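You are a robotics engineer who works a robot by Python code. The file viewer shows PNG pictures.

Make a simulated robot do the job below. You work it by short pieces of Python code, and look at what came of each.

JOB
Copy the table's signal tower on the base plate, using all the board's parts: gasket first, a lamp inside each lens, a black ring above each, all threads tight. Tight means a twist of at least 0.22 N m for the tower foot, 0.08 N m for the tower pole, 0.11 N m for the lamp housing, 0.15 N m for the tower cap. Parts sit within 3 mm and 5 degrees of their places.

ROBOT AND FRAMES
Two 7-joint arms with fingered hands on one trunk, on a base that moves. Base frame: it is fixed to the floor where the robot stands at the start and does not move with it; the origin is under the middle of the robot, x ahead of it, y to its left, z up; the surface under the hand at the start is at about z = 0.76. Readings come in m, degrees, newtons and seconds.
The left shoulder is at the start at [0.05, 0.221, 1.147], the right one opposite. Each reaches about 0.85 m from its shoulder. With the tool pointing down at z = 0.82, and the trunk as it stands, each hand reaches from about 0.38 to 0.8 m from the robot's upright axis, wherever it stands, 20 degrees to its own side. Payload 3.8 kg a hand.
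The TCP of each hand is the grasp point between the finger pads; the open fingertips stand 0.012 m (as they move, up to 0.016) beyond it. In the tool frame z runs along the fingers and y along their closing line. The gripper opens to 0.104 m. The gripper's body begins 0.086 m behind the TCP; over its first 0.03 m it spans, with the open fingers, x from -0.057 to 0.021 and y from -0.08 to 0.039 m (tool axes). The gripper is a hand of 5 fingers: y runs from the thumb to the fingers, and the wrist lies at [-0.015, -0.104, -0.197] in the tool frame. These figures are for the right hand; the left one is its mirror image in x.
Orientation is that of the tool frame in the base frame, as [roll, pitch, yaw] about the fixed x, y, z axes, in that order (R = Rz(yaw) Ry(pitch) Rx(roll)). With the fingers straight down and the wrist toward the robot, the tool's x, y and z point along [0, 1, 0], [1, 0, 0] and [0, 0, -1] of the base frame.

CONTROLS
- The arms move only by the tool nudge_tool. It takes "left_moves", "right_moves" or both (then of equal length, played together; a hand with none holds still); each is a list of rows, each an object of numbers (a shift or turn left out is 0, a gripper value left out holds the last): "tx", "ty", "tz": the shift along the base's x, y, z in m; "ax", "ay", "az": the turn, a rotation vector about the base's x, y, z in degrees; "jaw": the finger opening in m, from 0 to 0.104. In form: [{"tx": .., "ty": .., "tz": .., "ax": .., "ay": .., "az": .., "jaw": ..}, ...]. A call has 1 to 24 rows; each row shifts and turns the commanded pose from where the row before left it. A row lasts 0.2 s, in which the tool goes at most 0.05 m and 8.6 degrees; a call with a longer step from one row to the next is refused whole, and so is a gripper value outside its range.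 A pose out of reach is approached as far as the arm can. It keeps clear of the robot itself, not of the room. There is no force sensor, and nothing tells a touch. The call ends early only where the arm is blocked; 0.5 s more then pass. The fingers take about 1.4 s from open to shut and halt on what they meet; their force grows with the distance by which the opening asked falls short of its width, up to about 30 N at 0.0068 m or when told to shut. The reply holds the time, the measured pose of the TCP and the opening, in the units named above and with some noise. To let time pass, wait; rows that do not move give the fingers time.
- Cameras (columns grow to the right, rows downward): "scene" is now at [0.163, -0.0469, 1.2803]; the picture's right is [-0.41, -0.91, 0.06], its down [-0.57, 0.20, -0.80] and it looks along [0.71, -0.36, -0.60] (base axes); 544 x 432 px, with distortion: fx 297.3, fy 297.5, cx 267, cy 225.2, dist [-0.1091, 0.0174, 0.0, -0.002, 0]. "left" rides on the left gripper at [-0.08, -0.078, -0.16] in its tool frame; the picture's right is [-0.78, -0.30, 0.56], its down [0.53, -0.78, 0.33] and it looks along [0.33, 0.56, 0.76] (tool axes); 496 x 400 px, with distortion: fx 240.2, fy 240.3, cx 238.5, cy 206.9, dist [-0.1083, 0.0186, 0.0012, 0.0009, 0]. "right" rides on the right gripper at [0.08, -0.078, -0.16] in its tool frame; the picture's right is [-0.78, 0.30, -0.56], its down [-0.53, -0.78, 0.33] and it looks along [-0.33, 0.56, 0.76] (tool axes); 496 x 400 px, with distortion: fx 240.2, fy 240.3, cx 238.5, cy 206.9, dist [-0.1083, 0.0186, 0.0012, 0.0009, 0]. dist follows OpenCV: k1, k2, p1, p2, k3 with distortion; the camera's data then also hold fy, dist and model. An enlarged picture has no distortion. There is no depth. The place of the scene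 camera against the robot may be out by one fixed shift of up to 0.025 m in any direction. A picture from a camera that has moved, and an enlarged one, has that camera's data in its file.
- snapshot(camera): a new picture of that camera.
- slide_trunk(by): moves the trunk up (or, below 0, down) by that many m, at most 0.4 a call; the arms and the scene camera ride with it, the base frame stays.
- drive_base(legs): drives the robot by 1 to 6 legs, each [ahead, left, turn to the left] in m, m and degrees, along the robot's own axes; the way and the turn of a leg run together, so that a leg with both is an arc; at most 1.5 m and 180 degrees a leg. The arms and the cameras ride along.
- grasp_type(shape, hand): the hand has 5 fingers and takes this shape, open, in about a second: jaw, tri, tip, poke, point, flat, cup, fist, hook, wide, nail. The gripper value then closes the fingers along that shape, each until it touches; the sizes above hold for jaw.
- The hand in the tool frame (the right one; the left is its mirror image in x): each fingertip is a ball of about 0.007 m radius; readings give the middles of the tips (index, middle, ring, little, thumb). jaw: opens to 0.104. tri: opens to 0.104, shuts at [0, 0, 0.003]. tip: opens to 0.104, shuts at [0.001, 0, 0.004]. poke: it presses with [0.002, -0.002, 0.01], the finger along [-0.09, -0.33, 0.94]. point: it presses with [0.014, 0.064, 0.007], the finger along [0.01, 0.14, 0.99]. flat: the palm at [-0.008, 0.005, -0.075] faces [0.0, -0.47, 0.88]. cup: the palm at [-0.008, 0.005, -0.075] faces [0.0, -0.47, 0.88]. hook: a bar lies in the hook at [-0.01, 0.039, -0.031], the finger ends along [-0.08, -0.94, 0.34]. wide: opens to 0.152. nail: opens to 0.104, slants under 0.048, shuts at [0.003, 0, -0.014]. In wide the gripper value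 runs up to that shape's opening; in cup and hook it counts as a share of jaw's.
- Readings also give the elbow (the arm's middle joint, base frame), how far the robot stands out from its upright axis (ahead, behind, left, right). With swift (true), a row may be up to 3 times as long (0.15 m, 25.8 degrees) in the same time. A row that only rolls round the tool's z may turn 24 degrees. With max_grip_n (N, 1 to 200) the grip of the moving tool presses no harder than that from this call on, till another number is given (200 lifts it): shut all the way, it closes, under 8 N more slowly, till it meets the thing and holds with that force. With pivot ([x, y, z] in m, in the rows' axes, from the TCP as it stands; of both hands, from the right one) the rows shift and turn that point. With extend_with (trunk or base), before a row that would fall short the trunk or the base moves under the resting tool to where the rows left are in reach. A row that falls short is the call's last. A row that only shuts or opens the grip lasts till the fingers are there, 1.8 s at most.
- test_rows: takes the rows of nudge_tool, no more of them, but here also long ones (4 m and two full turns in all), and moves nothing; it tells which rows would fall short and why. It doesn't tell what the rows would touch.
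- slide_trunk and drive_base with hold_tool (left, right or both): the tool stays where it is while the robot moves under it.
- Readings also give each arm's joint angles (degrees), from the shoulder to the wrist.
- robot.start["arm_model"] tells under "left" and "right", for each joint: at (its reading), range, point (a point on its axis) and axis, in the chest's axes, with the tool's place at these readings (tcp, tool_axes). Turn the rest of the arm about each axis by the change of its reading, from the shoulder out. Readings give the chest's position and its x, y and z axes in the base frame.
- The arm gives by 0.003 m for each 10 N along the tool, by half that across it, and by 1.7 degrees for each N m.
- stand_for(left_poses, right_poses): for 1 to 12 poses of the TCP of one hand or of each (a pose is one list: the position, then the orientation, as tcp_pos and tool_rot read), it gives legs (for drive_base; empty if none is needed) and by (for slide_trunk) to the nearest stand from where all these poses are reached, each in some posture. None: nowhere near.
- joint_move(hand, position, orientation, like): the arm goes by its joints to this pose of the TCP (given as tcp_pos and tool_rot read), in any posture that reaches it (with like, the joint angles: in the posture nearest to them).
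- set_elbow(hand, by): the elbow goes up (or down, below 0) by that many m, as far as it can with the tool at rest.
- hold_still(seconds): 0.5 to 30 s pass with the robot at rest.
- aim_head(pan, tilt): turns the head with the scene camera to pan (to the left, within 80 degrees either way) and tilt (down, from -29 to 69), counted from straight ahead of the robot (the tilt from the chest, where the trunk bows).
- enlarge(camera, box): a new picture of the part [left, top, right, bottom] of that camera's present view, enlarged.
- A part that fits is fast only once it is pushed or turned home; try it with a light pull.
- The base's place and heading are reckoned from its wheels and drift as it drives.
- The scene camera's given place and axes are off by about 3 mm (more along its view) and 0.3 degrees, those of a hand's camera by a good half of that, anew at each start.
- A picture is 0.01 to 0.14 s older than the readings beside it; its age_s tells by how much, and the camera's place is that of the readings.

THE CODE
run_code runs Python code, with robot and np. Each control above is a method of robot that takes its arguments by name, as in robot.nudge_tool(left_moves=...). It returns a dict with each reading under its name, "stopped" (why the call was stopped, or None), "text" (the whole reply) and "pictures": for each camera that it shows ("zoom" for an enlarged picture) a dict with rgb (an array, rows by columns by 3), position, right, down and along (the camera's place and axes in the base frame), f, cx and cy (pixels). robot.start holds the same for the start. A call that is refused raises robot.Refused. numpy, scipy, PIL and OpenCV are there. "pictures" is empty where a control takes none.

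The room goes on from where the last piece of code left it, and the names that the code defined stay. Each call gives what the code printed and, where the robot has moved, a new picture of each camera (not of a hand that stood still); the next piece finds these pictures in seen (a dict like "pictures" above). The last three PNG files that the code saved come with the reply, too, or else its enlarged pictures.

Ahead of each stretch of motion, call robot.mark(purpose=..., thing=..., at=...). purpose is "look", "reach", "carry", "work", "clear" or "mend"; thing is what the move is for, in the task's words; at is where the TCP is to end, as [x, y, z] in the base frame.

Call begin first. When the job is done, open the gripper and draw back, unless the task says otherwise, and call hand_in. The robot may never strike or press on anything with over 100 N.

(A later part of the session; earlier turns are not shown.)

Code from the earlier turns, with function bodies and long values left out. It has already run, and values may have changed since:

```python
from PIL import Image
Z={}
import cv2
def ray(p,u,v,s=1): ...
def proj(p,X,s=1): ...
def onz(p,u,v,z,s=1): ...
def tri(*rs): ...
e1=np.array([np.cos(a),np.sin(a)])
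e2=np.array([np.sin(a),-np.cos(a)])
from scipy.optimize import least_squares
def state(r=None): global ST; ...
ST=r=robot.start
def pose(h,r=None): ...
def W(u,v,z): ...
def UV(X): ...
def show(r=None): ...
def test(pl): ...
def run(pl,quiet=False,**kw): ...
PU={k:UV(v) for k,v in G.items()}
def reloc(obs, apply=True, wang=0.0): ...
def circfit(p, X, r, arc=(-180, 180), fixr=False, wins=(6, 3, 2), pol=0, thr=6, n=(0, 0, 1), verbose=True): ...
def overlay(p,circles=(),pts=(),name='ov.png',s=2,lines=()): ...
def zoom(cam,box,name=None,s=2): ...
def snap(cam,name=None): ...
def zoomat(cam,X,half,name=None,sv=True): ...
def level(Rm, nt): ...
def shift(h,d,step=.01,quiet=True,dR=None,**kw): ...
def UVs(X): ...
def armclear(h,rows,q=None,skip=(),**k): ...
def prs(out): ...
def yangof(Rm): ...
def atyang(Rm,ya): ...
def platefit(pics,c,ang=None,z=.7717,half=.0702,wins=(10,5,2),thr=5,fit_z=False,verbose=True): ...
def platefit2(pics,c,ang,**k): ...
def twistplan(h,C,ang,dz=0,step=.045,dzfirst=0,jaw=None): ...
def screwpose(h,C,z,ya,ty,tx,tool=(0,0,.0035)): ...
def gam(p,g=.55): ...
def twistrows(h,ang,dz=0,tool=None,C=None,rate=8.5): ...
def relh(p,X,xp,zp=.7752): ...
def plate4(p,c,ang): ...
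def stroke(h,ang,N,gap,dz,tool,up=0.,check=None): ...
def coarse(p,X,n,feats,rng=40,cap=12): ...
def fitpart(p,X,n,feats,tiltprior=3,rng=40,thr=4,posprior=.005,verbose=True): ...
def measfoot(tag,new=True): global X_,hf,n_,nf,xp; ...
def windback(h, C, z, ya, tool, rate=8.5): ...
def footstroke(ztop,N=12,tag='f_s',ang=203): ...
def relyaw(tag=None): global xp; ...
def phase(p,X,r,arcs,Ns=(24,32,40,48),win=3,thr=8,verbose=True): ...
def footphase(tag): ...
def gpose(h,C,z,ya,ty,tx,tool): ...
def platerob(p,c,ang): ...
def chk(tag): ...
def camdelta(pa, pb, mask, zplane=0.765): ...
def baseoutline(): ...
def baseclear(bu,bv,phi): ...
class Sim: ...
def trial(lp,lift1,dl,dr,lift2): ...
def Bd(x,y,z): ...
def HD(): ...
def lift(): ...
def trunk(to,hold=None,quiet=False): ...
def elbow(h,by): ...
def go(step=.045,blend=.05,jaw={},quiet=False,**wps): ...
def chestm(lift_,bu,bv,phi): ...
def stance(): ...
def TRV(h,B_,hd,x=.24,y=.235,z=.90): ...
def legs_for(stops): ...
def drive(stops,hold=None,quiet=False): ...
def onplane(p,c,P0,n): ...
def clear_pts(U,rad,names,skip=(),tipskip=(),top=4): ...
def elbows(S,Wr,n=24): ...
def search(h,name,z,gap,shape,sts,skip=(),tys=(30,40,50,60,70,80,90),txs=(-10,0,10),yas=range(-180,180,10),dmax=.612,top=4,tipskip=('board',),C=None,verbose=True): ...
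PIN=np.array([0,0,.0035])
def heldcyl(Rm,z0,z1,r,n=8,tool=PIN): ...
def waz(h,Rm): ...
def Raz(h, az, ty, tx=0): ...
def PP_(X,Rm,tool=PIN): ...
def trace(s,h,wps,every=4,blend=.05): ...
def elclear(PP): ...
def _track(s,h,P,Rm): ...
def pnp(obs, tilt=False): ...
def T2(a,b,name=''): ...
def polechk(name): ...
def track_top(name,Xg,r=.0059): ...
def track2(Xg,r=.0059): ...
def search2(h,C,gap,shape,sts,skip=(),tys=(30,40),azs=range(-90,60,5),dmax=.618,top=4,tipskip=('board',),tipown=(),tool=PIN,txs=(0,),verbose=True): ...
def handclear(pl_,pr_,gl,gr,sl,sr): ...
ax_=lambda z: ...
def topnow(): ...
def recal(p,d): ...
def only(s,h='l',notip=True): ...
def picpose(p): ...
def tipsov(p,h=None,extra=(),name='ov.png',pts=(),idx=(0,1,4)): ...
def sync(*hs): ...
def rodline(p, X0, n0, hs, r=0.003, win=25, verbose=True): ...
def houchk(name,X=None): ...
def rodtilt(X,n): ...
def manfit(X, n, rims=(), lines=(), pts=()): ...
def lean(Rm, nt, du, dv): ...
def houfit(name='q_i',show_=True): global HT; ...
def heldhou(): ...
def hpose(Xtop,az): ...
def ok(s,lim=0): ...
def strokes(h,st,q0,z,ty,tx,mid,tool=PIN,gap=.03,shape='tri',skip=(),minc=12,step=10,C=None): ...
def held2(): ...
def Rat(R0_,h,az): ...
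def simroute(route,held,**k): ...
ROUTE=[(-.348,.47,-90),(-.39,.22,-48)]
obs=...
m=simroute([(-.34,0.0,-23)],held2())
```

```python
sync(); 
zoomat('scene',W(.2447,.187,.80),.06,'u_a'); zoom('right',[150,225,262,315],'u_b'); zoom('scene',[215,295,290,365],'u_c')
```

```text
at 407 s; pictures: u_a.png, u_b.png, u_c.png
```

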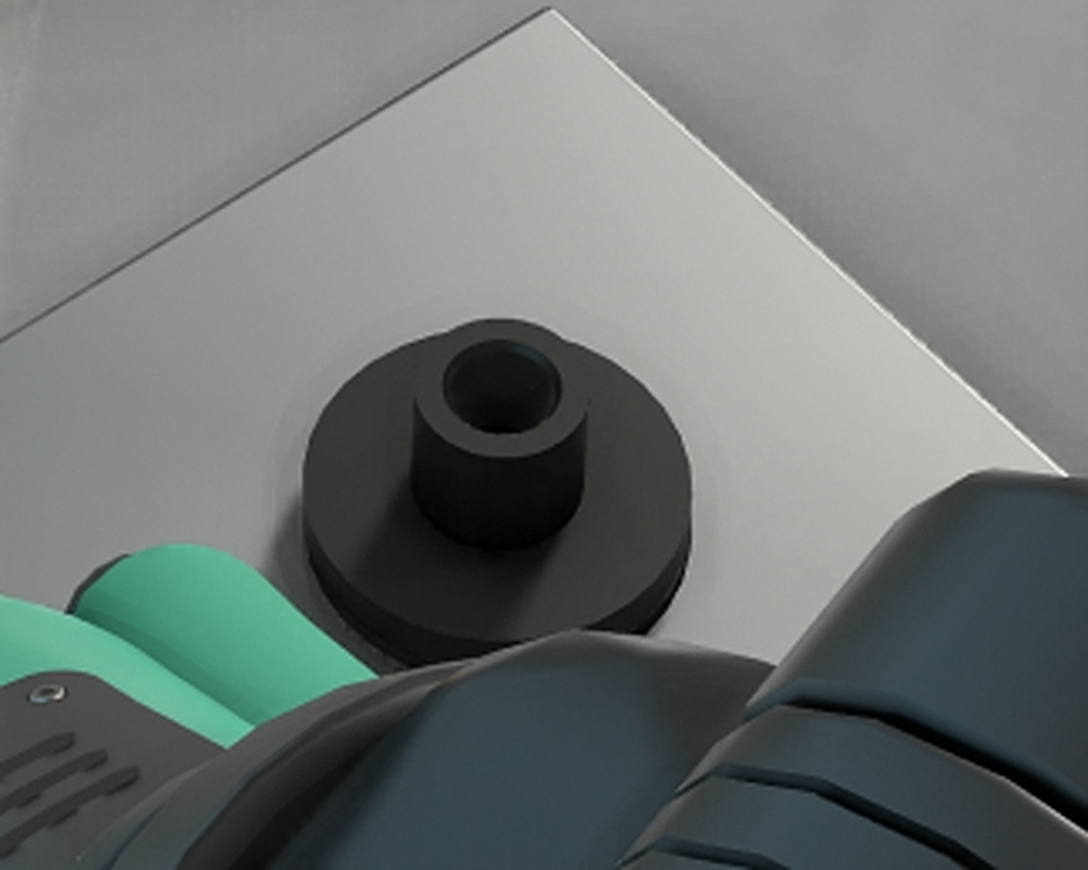

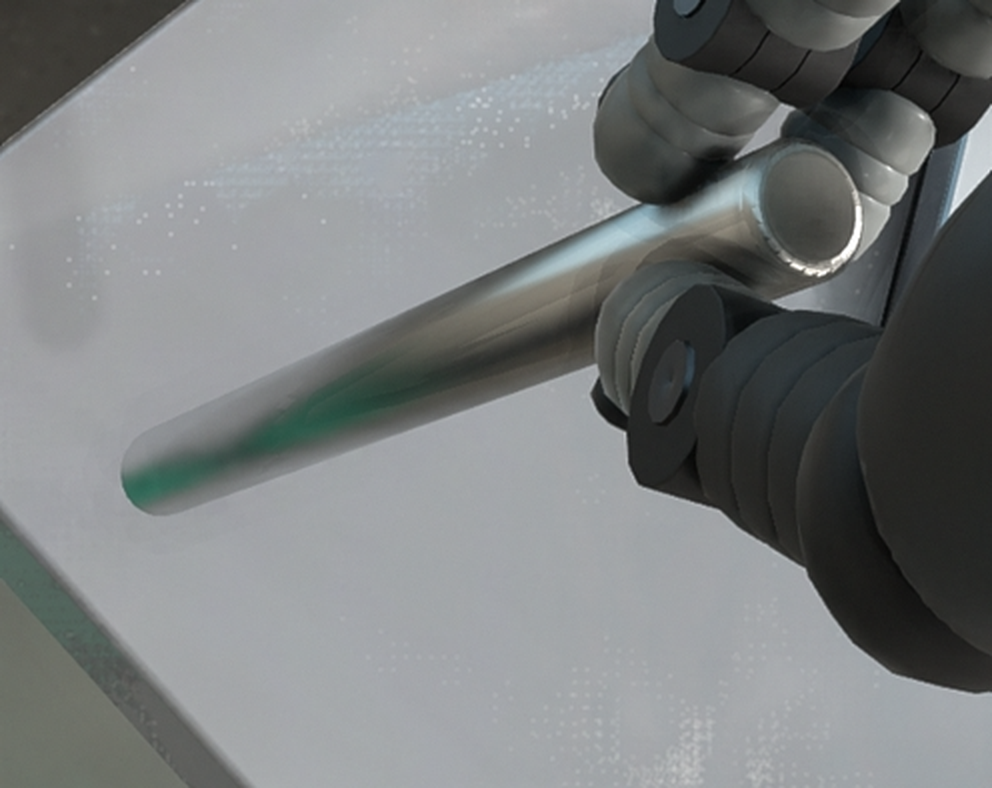

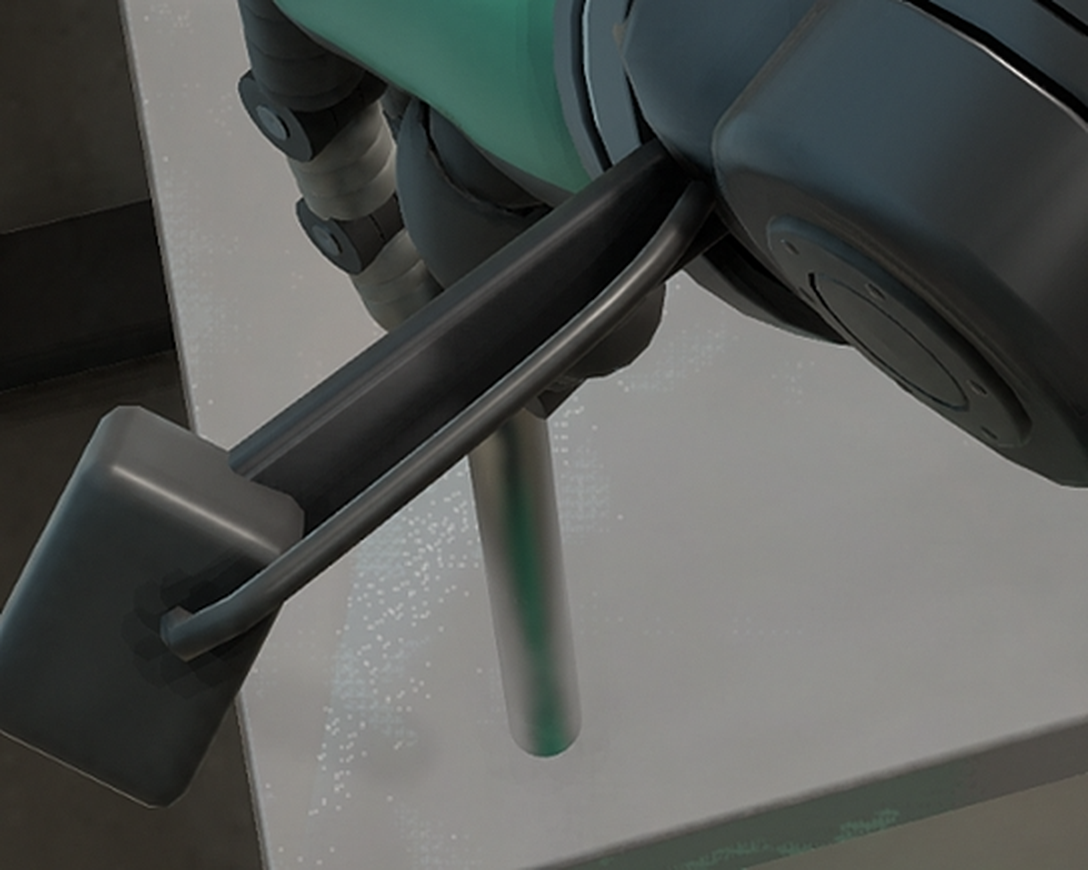

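```python
Xf,rf=circfit(gam('u_a',.5),onz(Z['u_a'],503,386,.808,2),.008,wins=(4,3,2))
def polepose(p,ctop,cbot,L=.175):
    p=Z[p] if isinstance(p,str) else p; P,Rm=picpose(p); o,d=ray(p,*ctop,2); o2,d2=ray(p,*cbot,2)
    def f(x):
        T_,B_=o+d*x[0],o2+d2*x[1]; a,b=Rm.T@(T_-P),Rm.T@(B_-P); m=a+(b-a)*(.0035-a[2])/(b[2]-a[2])
        return np.r_[(np.linalg.norm(T_-B_)-L)*5,m[0],m[1]-.0003]*1e3
    s=least_squares(f,[.19,.34],x_scale=.001); T_,B_=o+d*s.x[0],o2+d2*s.x[1]; n=(T_-B_)/L
    print('top',UV(T_),'bot',UV(B_),'lean',np.degrees([n[:2]@e1,n[:2]@e2]).round(1),'tool top',(Rm.T@(T_-P)*1e3).round(1),'bot',(Rm.T@(B_-P)*1e3).round(1),s.fun.round(1)); return T_,B_
T_,B_=polepose('u_b',(808,207),(161,474))
print('scene ray miss',tri(ray(Z['u_b'],161,474,2),ray(Z['u_c'],546,725,2)), proj(Z['u_c'],B_,2)); print(UV(tri(ray(Z['u_b'],161,474,2),ray(Z['u_c'],546,725,2))[0]))
P,Rm=pose('right'); PB=Rm.T@(B_-P); PN=Rm.T@(T_-B_)/.175
def ppose(Xb,az):
    Rv=Rat(level(pose('right')[1],PN),'right',az); return (Xb-Rv@PB,Rv)
print(waz('right',Rm))
HR=(np.array([PB+PN*t for t in np.linspace(0,.175,9)]),np.full(9,.0065))
WP=[ppose(W(.13,.11,.83),-195),ppose(np.r_[Xf[:2],.825],-178)]
s=Sim(held=held2(),gap=.012,shape='tri'); s.arms('a',right=WP); s.rep(6)
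s.skip=('newfoot','newfl','plate'); s.arms('b',right=[ppose(np.r_[Xf[:2],.79],-178)]); s.arms('c',blend=0,right=[ppose(np.r_[Xf[:2],.79],a) for a in range(-168,-25,10)]); s.rep(6)
```

```text
circle [0.2475 0.1816 0.808 ] dia 16.10 n 90 mad 0.05
top [0.0157 0.056  0.9756] bot [0.0105 0.0599 0.8007] lean [ 1.7 -1.3] tool top [ -1.1  -0.2 -14.4] bot [ -2.6  -7.1 160.4] [ 0.  -1.3 -1.2]
scene ray miss (array([0.4885, 0.136 , 0.8431]), [1.2, 1.2]) [[579.9383 725.0804]]
[-0.0032  0.0525  0.8431]
150.30314717466612
  err 0.0000 [(-13.6, 'self', 'l', '', 'a'), (9.5, 'newfoot', 'r', 'held', 'a'), (31.5, 'newfl', 'r', 'held', 'a'), (37.4, 'table', 'r', 'held', 'a'), (39.1, 'self', 'r', '', 'a'), (45.5, 'plate', 'r', 'held', 'a')]
   left [-53.  18. -10. 134. -41. -40. 117.] el uv [-0.64 -0.2   1.16] body [-0.2  0.3]
   right [  3.  15.  12. 108.  -1. -77.  25.] el uv [-0.17  0.26  1.08] body [ 0.05 -0.3 ]
  err 0.0036 [(-13.6, 'self', 'l', '', 'b'), (8.8, 'self', 'r', '', 'c'), (23.5, 'table', 'r', 'held', 'b'), (58.5, 'cab', '', 'base', 'b'), (59.9, 'model', 'r', 'fore', 'b'), (61.1, 'wall', 'l', 'middle', 'b')]
   left [-53.  18. -10. 134. -41. -40. 117.] el uv [-0.64 -0.2   1.16] body [-0.2  0.3]
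   right [  65.   12.   43.   11.  -46. -112.  163.] el uv [0.03 0.17 1.26] body [ 0.27 -0.3 ]
at 407 s; pictures: none, as the robot has not moved
```

```python
robot.mark(purpose='carry',thing='tower pole',at=np.r_[Xf[:2],.955].tolist())
go(right=WP,step=.035,blend=.05); sync('right')
zoomat('right',np.r_[Xf[:2],.815],.035,'u_d'); zoom('right',[150,225,262,315],'u_b'); zoomat('scene',np.r_[Xf[:2],.82],.05,'u_e')
```

```text
left uvz [-0.1655 -0.3012  0.9328] rot [-175.8, 43.1, 139.5] gap 0.0292 q [-53.0, 17.5, -10.0, 133.9, -40.6, -40.1, 117.3] elbow [-0.6396 -0.1999  1.1625]
right uvz [0.2487 0.1789 0.9856] rot [177.5, -0.7, 44.6] gap 0.0048 q [2.4, 14.9, 12.9, 108.1, -1.1, -76.9, 25.2] elbow [-0.1698  0.2572  1.0758]
t 409.7 base uv [-0.3381 -0.0009] hd -11.3 chest [0.2164, 0.3777, 1.3556] pitch 0.2 trunk [-0.425, 0.031] out [0.502, 0.364, 0.366, 0.466] stopped None
at 410 s; pictures: scene, right, u_d.png, u_b.png, u_e.png
```

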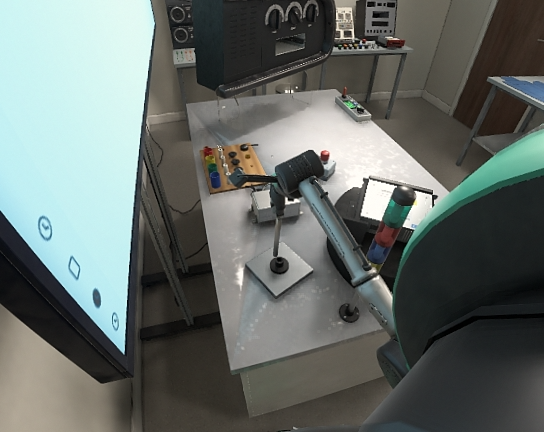

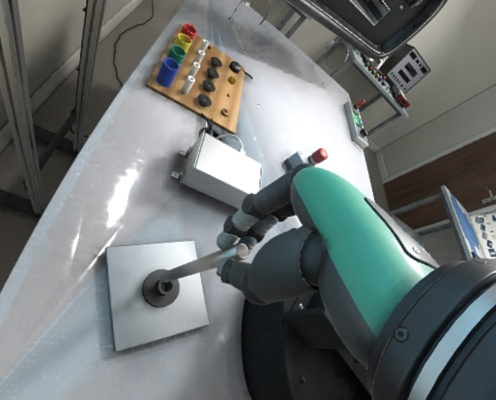

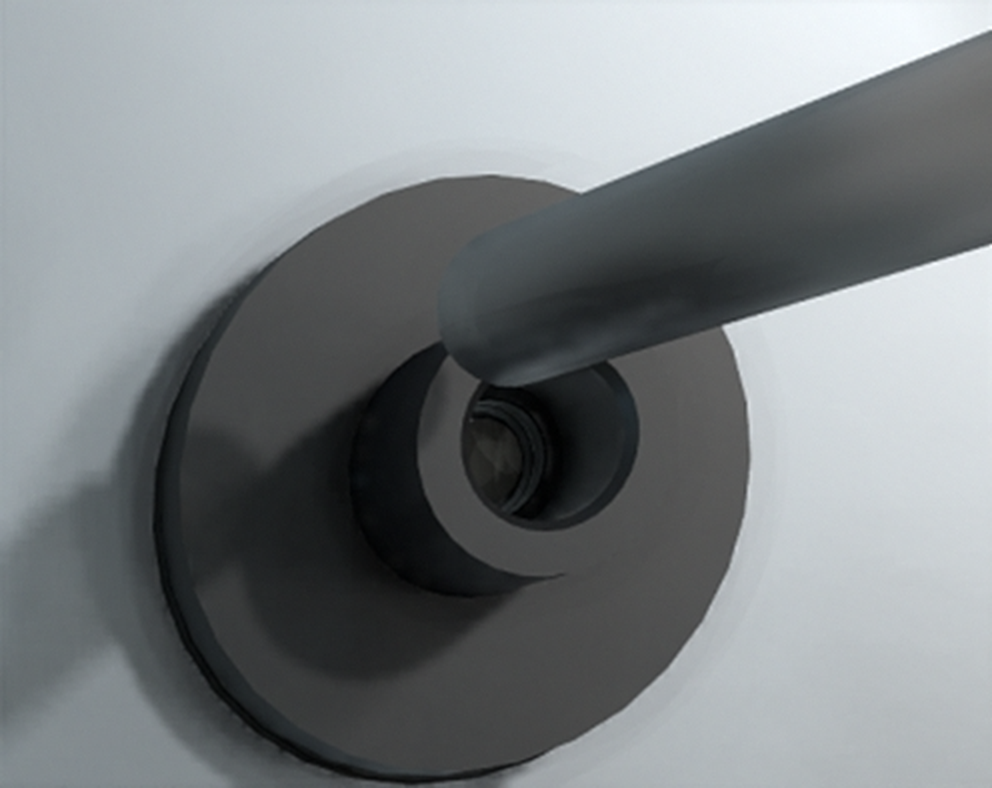

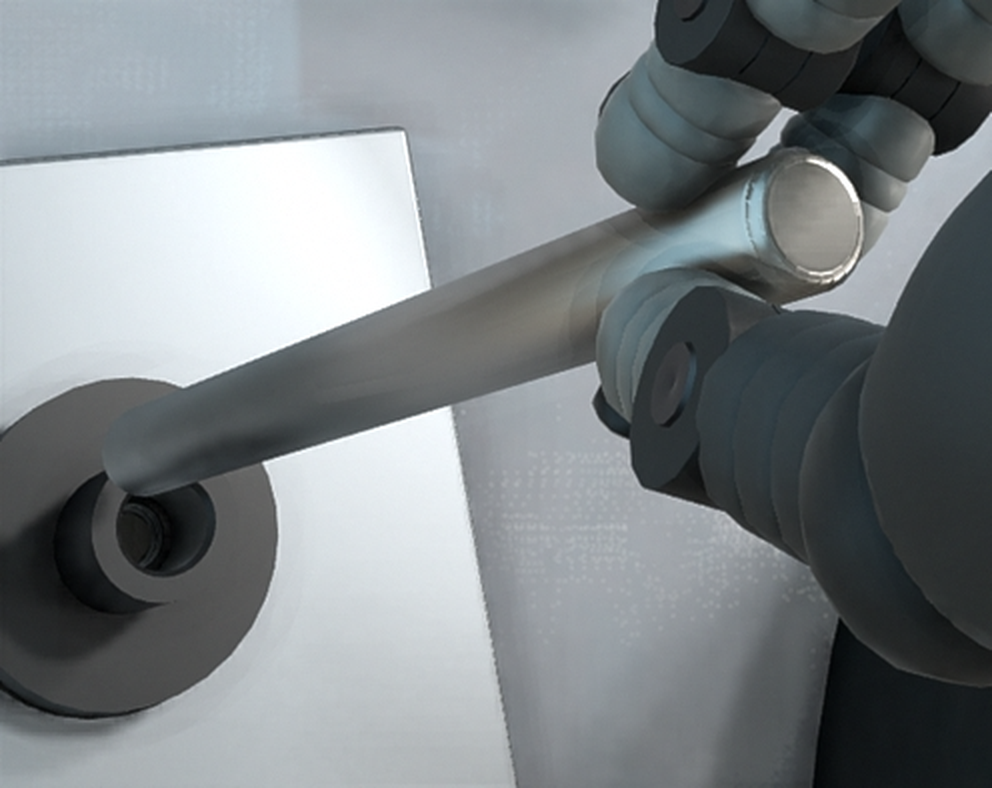

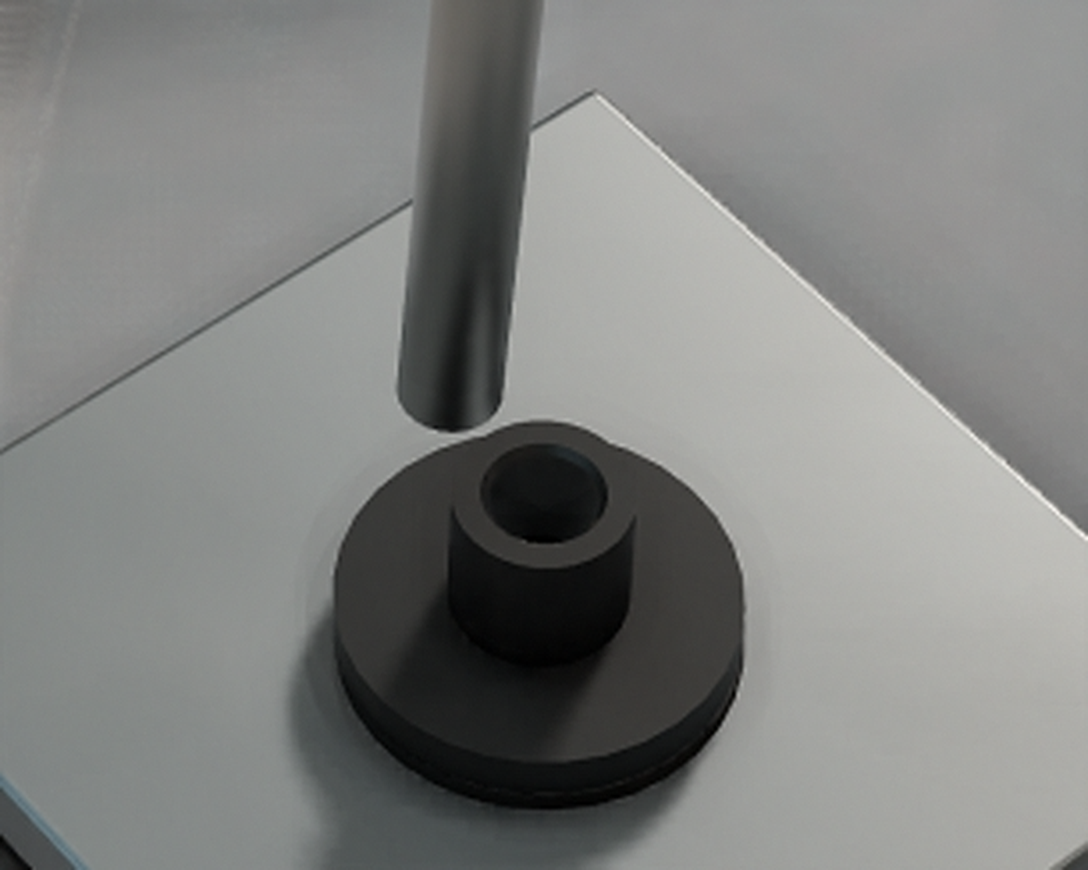

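```python
def tie(p,c,X):
    # shift a picture's camera sideways so that pixel c looks at X
    p=dict(Z[p] if isinstance(p,str) else p); o,d=ray(p,*c,2); e=(X-o)-d*((X-o)@d); p['position']=p['position']+e; return p
Xf,rf=circfit(gam('u_d',.5),onz(Z['u_d'],550,439,.808,2),.008,wins=(4,3,2),arc=(-100,100))
Xs,rs=circfit(gam('u_e',.5),onz(Z['u_e'],544,492,.808,2),.008,wins=(4,3,2))
Xf=onz(Z['u_d'],550,439,.808,2); print(UV(Xf))
pe=tie('u_e',proj(Z['u_e'],Xs,2)[0],Xf)
Bn,r=tri(ray(Z['u_d'],512,308,2),ray(pe,450,392,2)); print('bottom',UV(Bn),r,'rel mm',(UV(Bn)-UV(Xf))*1e3)
T_,B_=polepose('u_b',(810,216),(146,451))
```

```text
circle [0.2455 0.1884 0.808 ] dia 16.16 n 39 mad 0.01
circle [0.2474 0.1816 0.808 ] dia 16.14 n 90 mad 0.05
[0.2452 0.1884 0.808 ]
bottom [0.2518 0.1774 0.8238] [0.0, 0.0] rel mm [  6.5892 -10.9878  15.7876]
top [0.2477 0.1819 0.9984] bot [0.2521 0.1777 0.8235] lean [-1.4  1.4] tool top [ -1.7  -0.8 -14.2] bot [  1.   -5.  160.7] [-0.  -1.4 -1.5]
at 410 s; pictures: none, as the robot has not moved
```

```python
AXR=Xf.copy(); P,Rm=pose('right'); PB=Rm.T@(B_-P); PN=Rm.T@(T_-B_)/.175
go(right=[ppose(np.r_[Xf[:2],.8125],-178)],step=.012,quiet=True); sync('right')
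zoomat('right',np.r_[Xf[:2],.81],.025,'u_d'); zoom('right',[150,225,262,315],'u_b'); zoomat('scene',np.r_[Xf[:2],.815],.04,'u_e')
```

```text
at 411 s; pictures: scene, right, u_d.png, u_b.png, u_e.png
```

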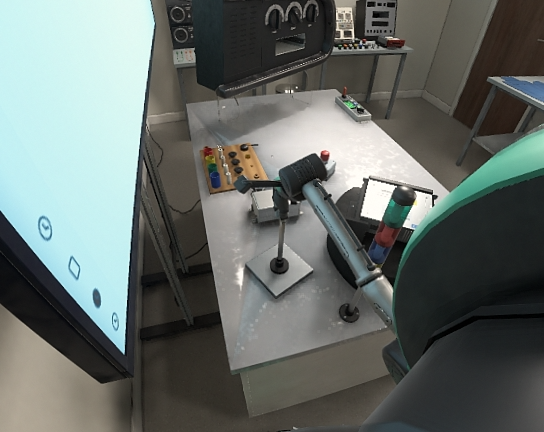

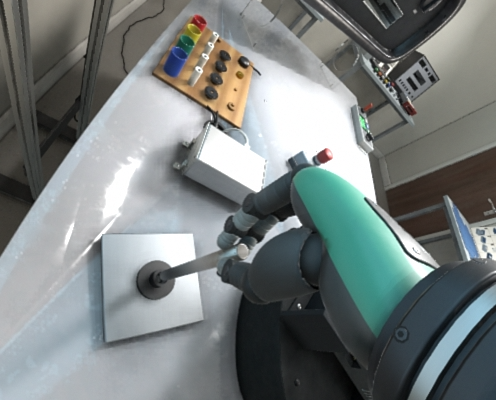

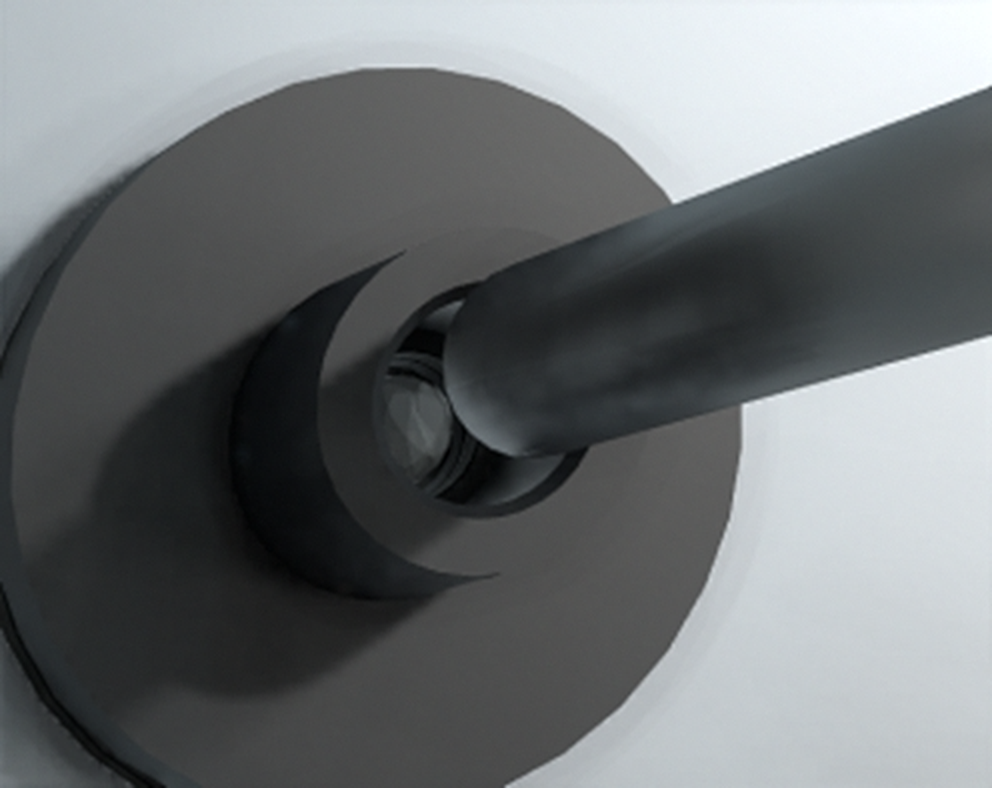

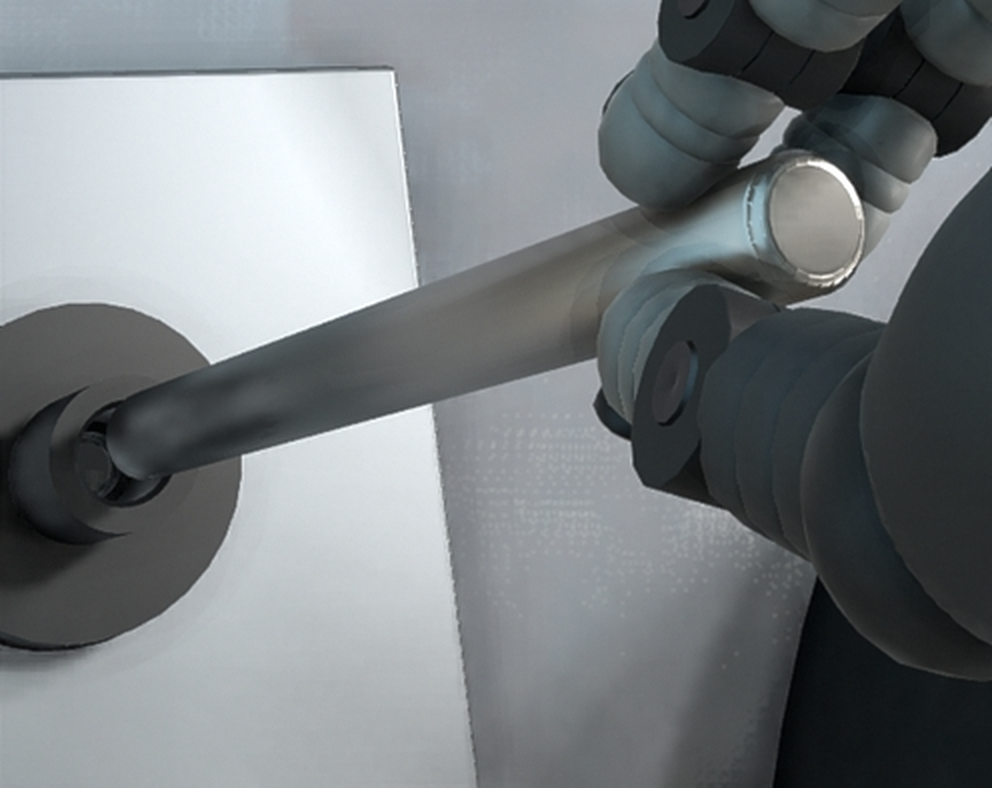

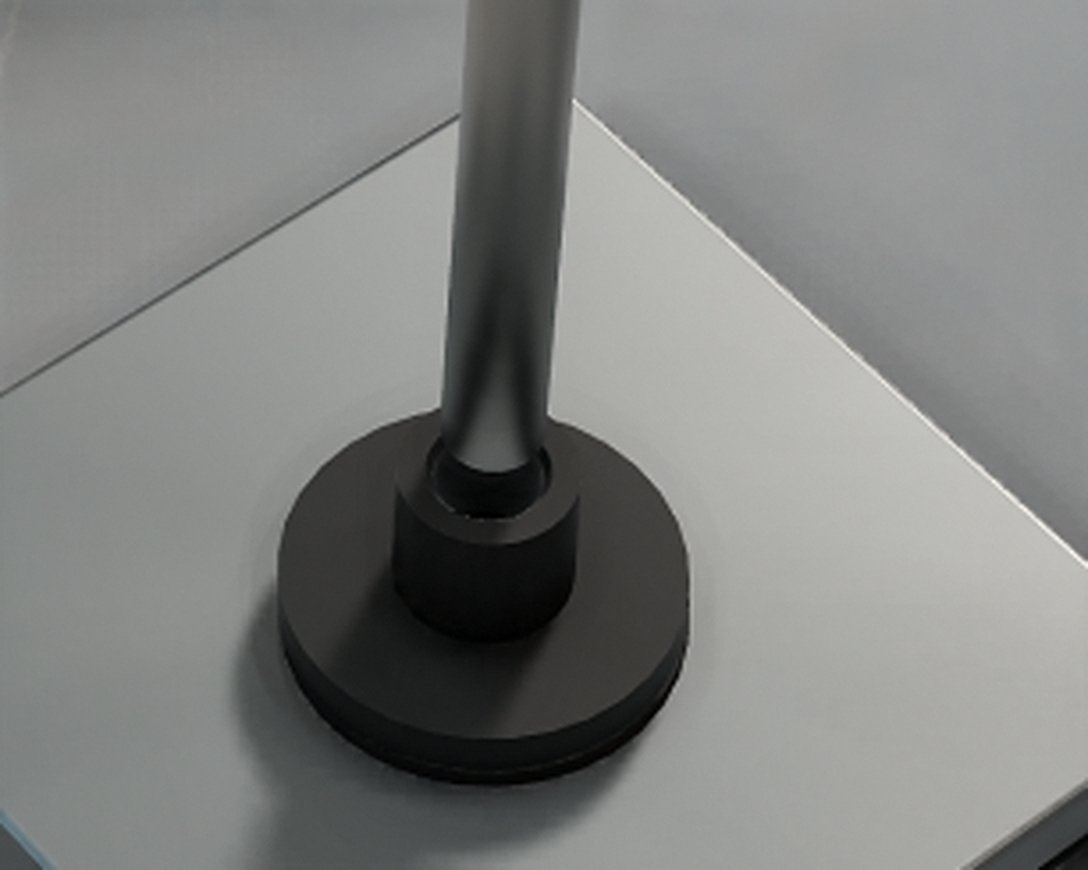

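```python
Xf=onz(Z['u_d'],488,399,.808,2); pe=tie('u_e',(488,469),Xf)
Bn,r=tri(ray(Z['u_d'],540,359,2),ray(pe,494,432,2)); print('bore',UV(Xf),'rel mm',(UV(Bn)-UV(Xf))*1e3,r)
T_,B_=polepose('u_b',(813,220),(149,436)); print((UV(B_)-UV(Xf))*1e3)
B_=(B_+Bn)/2; P,Rm=pose('right'); PB=Rm.T@(B_-P); PN=Rm.T@(T_-B_); PN/=np.linalg.norm(PN)
go(right=[ppose(np.r_[Xf[:2],.811],-178),ppose(np.r_[Xf[:2],.796],-178)],step=.005,blend=.002,quiet=True); sync('right')
zoom('right',[140,225,262,322],'u_b'); zoomat('scene',np.r_[Xf[:2],.815],.04,'u_e')
```

```text
bore [0.2444 0.1881 0.808 ] rel mm [2.8722 1.5257 3.6223] [0.0, 0.0]
top [0.2445 0.1893 0.9875] bot [0.2469 0.1893 0.8125] lean [-0.8 -0. ] tool top [ -1.9  -1.2 -14.6] bot [  1.8  -2.9 160.3] [-0.  -1.5 -1.7]
[2.5232 1.2132 4.5003]
at 412 s; pictures: scene, right, u_b.png, u_e.png
```

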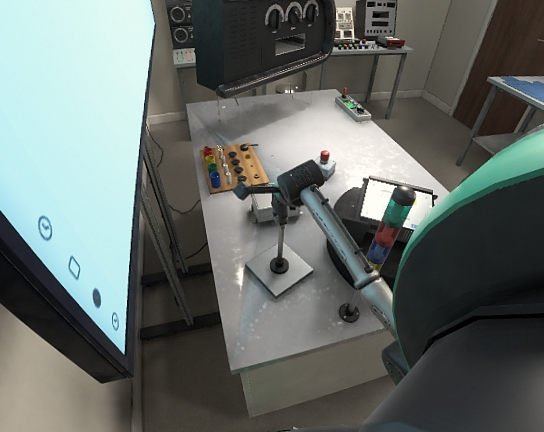

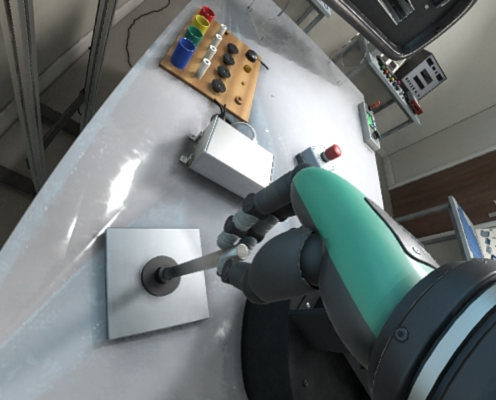

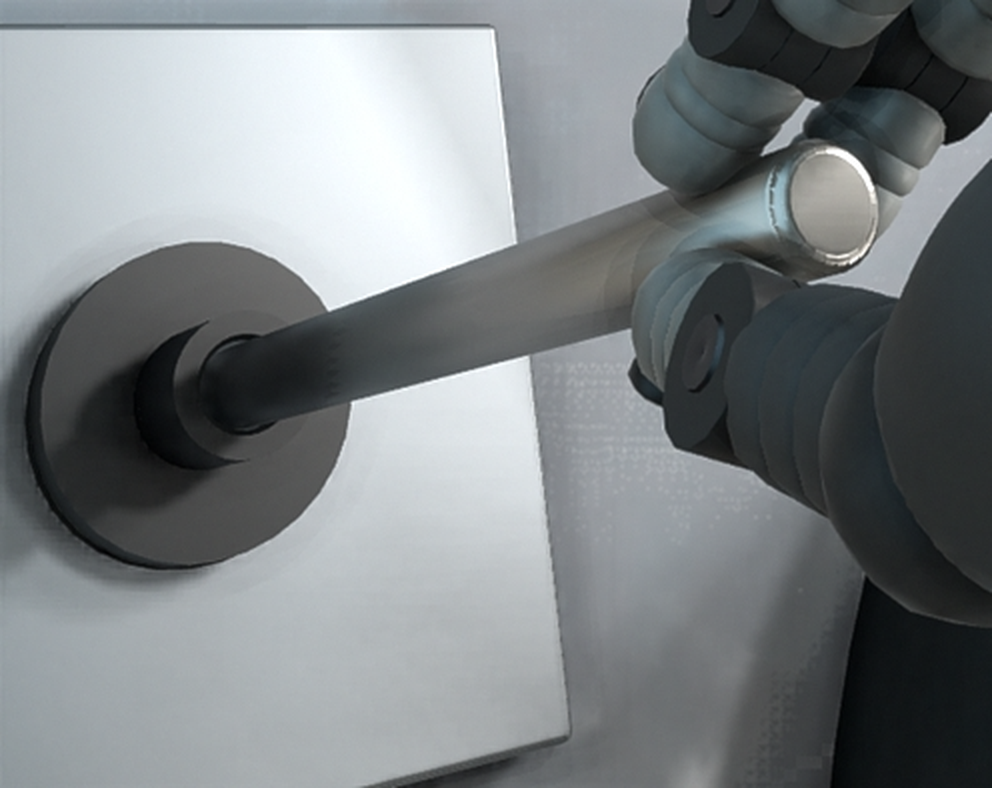

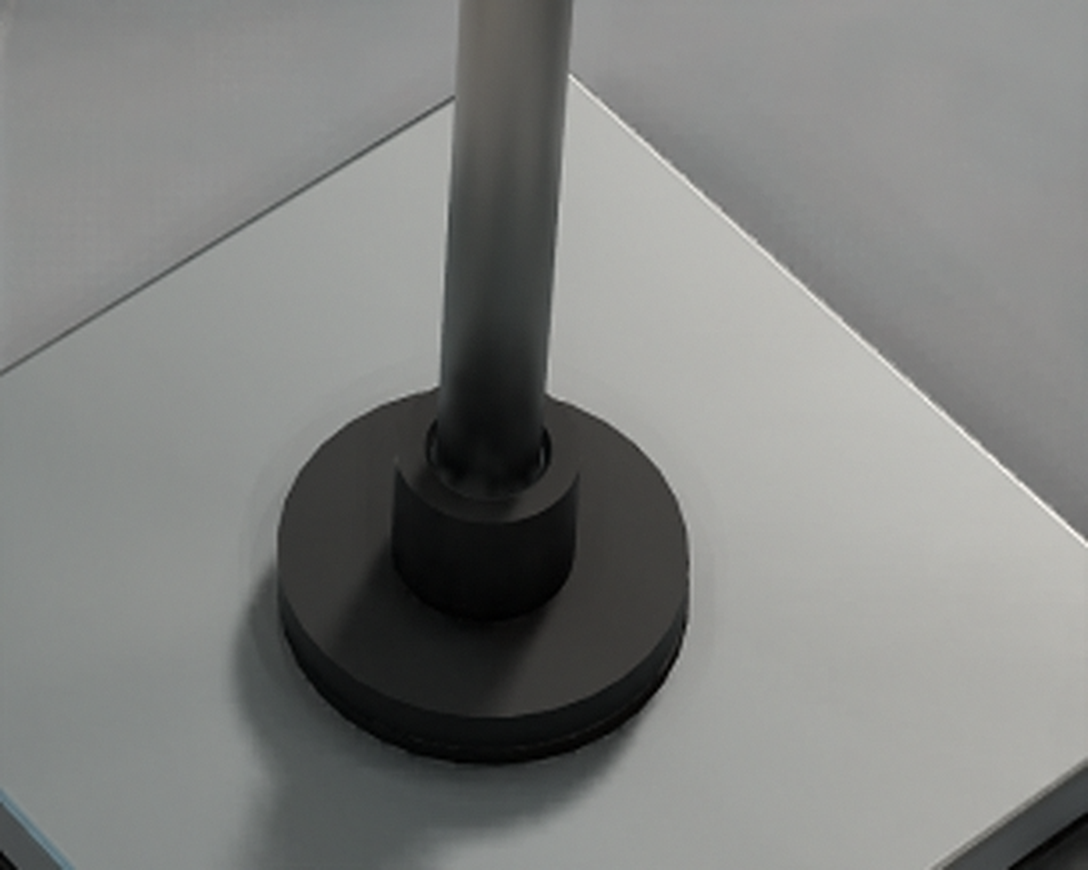

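```python
def rtop(guess=None,name='u_t'):
    global RTOP
    p=zoom('right',[212,222,274,272]); Z[name]=p; P,Rm=picpose(p); n=np.array([0,0,1.])
    X0=P+Rm@RTOP; X,r_=circfit(p,X0,.0052,wins=(12,6,3),fixr=True,verbose=False); X,r_=circfit(p,X,.0052,wins=(2,2),verbose=False)
    o=p['position']; d=(X-o)/np.linalg.norm(X-o)
    # nearest point of that ray to the vertical through the pinch
    Q,_=tri((o,d),(P+Rm@np.array([-.0015,-.001,0]),n)); RTOP=Rm.T@(X-P)
    print('t',ST['time'],'px',proj(p,X,2)[0].round(0),'dia %.2f'%(r_*2000),'hand z %.4f'%P[2],'top z by pinch %.4f'%Q[2],'gap',ST['right_finger_gap']); return X
P,Rm=pose('right'); RTOP=Rm.T@(onz(Z['u_b'],833,204,P[2]+.0145,2)-P)
X=rtop()
robot.mark(purpose='work',thing='tower pole',at=np.r_[Xf[:2],.95].tolist())
shift('right',[0,0,-.005],step=.004); X=rtop()
overlay('u_t',circles=[(X,.0052)],name='a.png')
```

```text
t 412.2 px [493. 454.] dia 10.52 hand z 0.9579 top z by pinch 0.9731 gap 0.0043
t 413.0 px [496. 446.] dia 10.55 hand z 0.9569 top z by pinch 0.9724 gap 0.0045
at 413 s; pictures: scene, a.png
```

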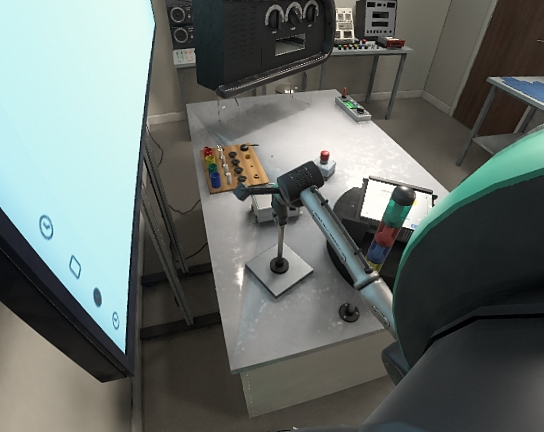

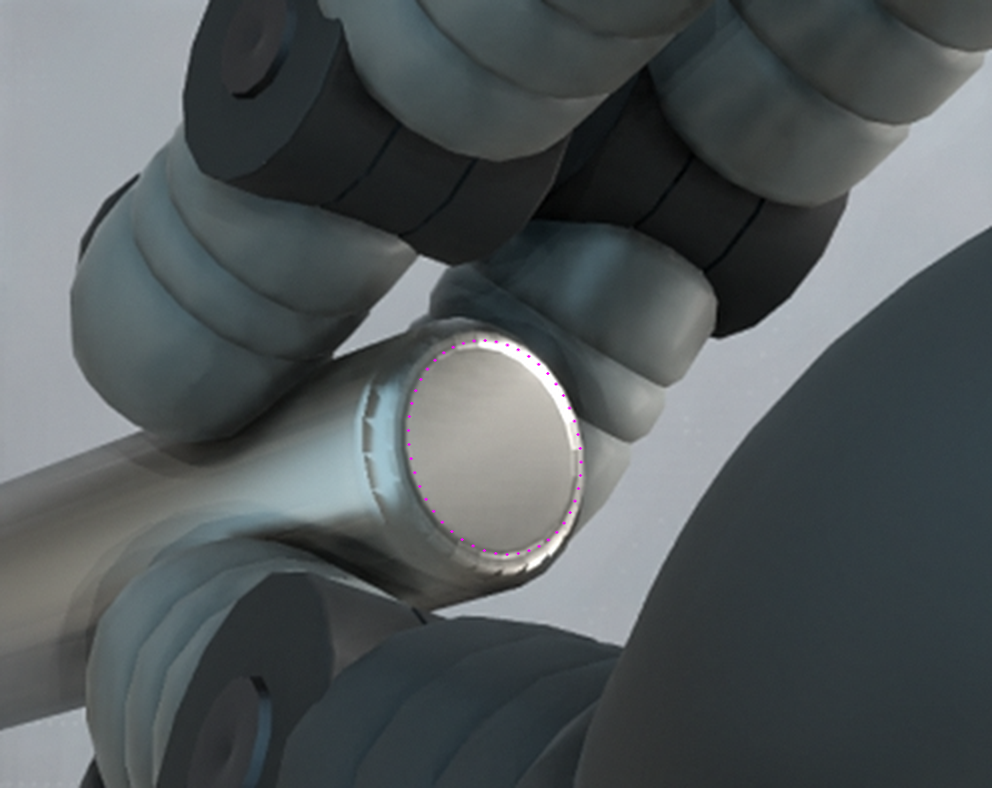

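```python
print(ST['right_tcp_pos'],picpose(snap('right'))[0]); sync('right')
TPR=np.array([-.0008,-.0006,.0035]); P,Rm=pose('right'); print(UV(P+Rm@TPR),waz('right',Rm))
pl=twistrows('right',-143,tool=TPR); pl['right_moves'][0]['tz']+=.001; pl['right_moves'][1]['tz']+=.001
print(test(pl)[:100],armclear('right',pl['right_moves']))
zoomat('scene',np.r_[Xf[:2],.965],.045,'u_s0',sv=False)
r=run(pl); sync('right'); X=rtop(); print(ST['right_fingertips'])
zoom('right',[140,225,262,322],'u_b'); zoomat('scene',np.r_[Xf[:2],.965],.045,'u_s1')
```

```text
[0.6152, -0.1151, 0.9551] [ 0.6166 -0.1159  0.9569]
[0.2455 0.1864 0.9534] -177.76122501461327
every row is in reach
right fingertips at the last pose, as now bent (base frame): [[0.607, -0.125,  ([(59.2, 'model', 'fore', 0), (100.1, 'screen', 'wr', 10), (169.0, 'turn', 'fore', 0), (250.4, 'postA', 'wr', 15)], 'maxerr 0.0002', 'lim', [68.0, 22.0, 97.0, 33.0, 104.0, 0.0, 29.0], 'q', [58.0, 2.0, 50.0, 35.0, -60.0, -115.0, 143.0], 'el', [0.008, 0.122, 1.217])
left uvz [-0.165  -0.3003  0.9321] rot [-176.0, 43.0, 139.3] gap 0.0295 q [-52.9, 17.4, -10.0, 133.6, -40.7, -39.9, 117.4] elbow [-0.6399 -0.197   1.1645]
right uvz [0.2448 0.1877 0.9566] rot [179.6, 1.2, -96.0] gap 0.0051 q [57.1, 1.7, 49.1, 35.7, -59.3, -115.0, 143.2] elbow [0.0076 0.1196 1.2136]
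t 417.2 base uv [-0.3381 -0.0009] hd -11.3 chest [0.2184, 0.3768, 1.3573] pitch 0.2 trunk [-0.425, 0.031] out [0.623, 0.364, 0.365, 0.44] stopped None
t 417.2 px [475. 446.] dia 10.44 hand z 0.9556 top z by pinch 0.9697 gap 0.0051
[[0.0088, 0.0079, 0.0048], [-0.0093, 0.0086, 0.0033], [-0.025, -0.0039, -0.0654], [-0.0368, -0.0052, -0.0707], [0.0002, -0.0141, 0.0035]]
at 417 s; pictures: scene, right, u_b.png, u_s1.png
```

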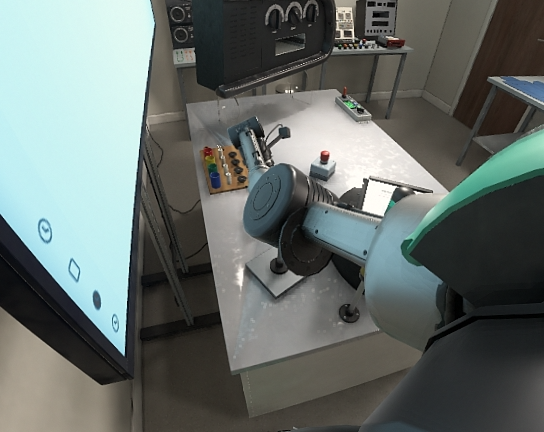

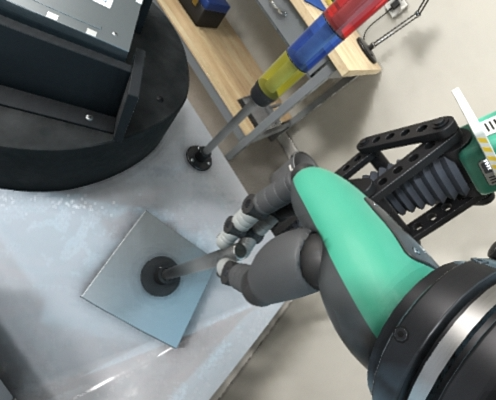

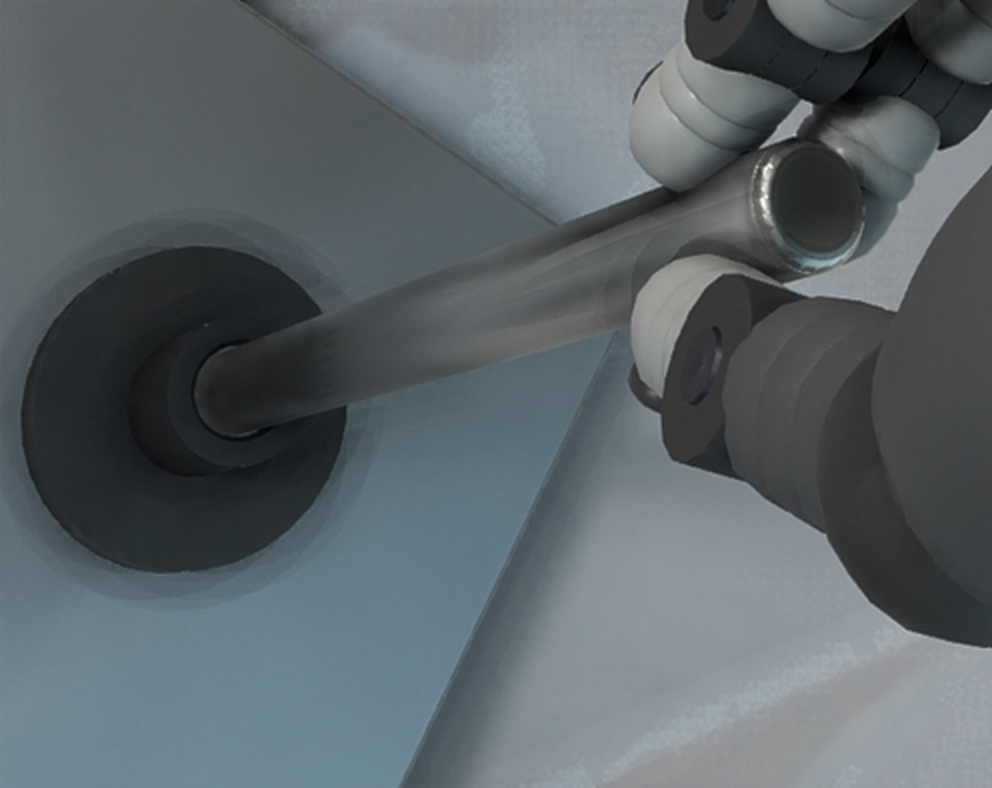

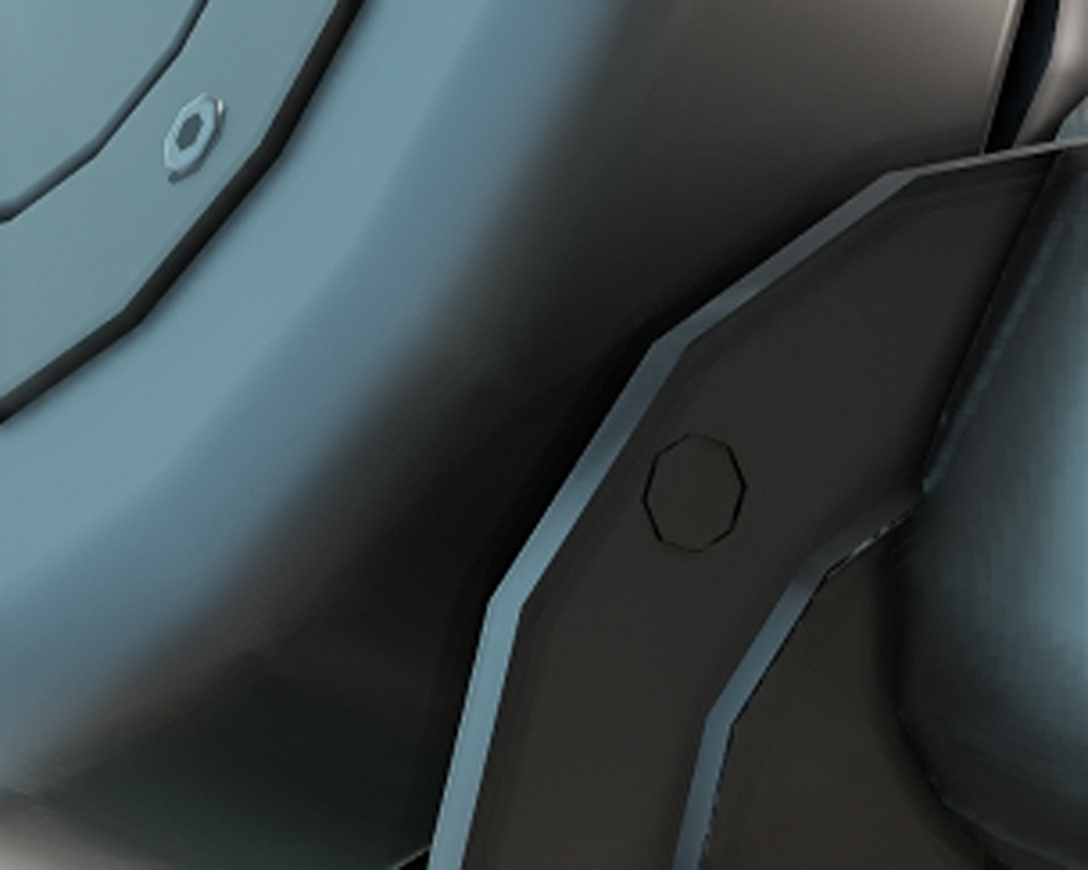

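```python
import inspect
show()
print(PB,PN,TPR,HR,AXR,Xf,PIN)
```

```text
left uvz [-0.165  -0.3003  0.9321] rot [-176.0, 43.0, 139.3] gap 0.0295 q [-52.9, 17.4, -10.0, 133.6, -40.7, -39.9, 117.4] elbow [-0.6399 -0.197   1.1645]
right uvz [0.245  0.1876 0.9556] rot [179.557460285317, 1.127835940964464, -96.04856080582763] gap 0.0051 q [57.1, 1.7, 49.1, 35.7, -59.3, -115.0, 143.2] elbow [0.0076 0.1196 1.2136]
t 417.2 base uv [-0.3381 -0.0009] hd -11.3 chest [0.2184, 0.3768, 1.3573] pitch 0.2 trunk [-0.425, 0.031] out [0.623, 0.364, 0.365, 0.44] stopped None
[ 0.0016 -0.0027  0.1608] [-0.0202  0.0088 -0.9998] [-0.0008 -0.0006  0.0035] (array([[-0.0026, -0.0071,  0.1604],
       [-0.0024, -0.0062,  0.1386],
       [-0.0023, -0.0054,  0.1167],
       [-0.0021, -0.0045,  0.0949],
       [-0.0019, -0.0037,  0.073 ],
       [-0.0017, -0.0028,  0.0512],
       [-0.0015, -0.0019,  0.0293],
       [-0.0013, -0.0011,  0.0074],
       [-0.0011, -0.0002, -0.0144]]), array([0.0065, 0.0065, 0.0065, 0.0065, 0.0065, 0.0065, 0.0065, 0.0065, 0.0065])) [ 0.6142 -0.1177  0.808 ] [ 0.6137 -0.117   0.808 ] [0.     0.     0.0035]
at 417 s; pictures: none, as the robot has not moved
```

```python
p=snap('right'); Image.fromarray(cv2.resize(p['rgb'],None,fx=2,fy=2,interpolation=cv2.INTER_CUBIC)).save('r.png')
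p=snap('scene'); Image.fromarray(cv2.resize(p['rgb'],None,fx=2,fy=2,interpolation=cv2.INTER_CUBIC)).save('s.png')
```

```text
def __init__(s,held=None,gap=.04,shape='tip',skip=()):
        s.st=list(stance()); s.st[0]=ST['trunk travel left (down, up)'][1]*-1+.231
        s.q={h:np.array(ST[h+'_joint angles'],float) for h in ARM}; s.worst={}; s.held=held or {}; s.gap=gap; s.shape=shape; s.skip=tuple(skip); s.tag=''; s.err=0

at 417 s; pictures: r.png, s.png
```

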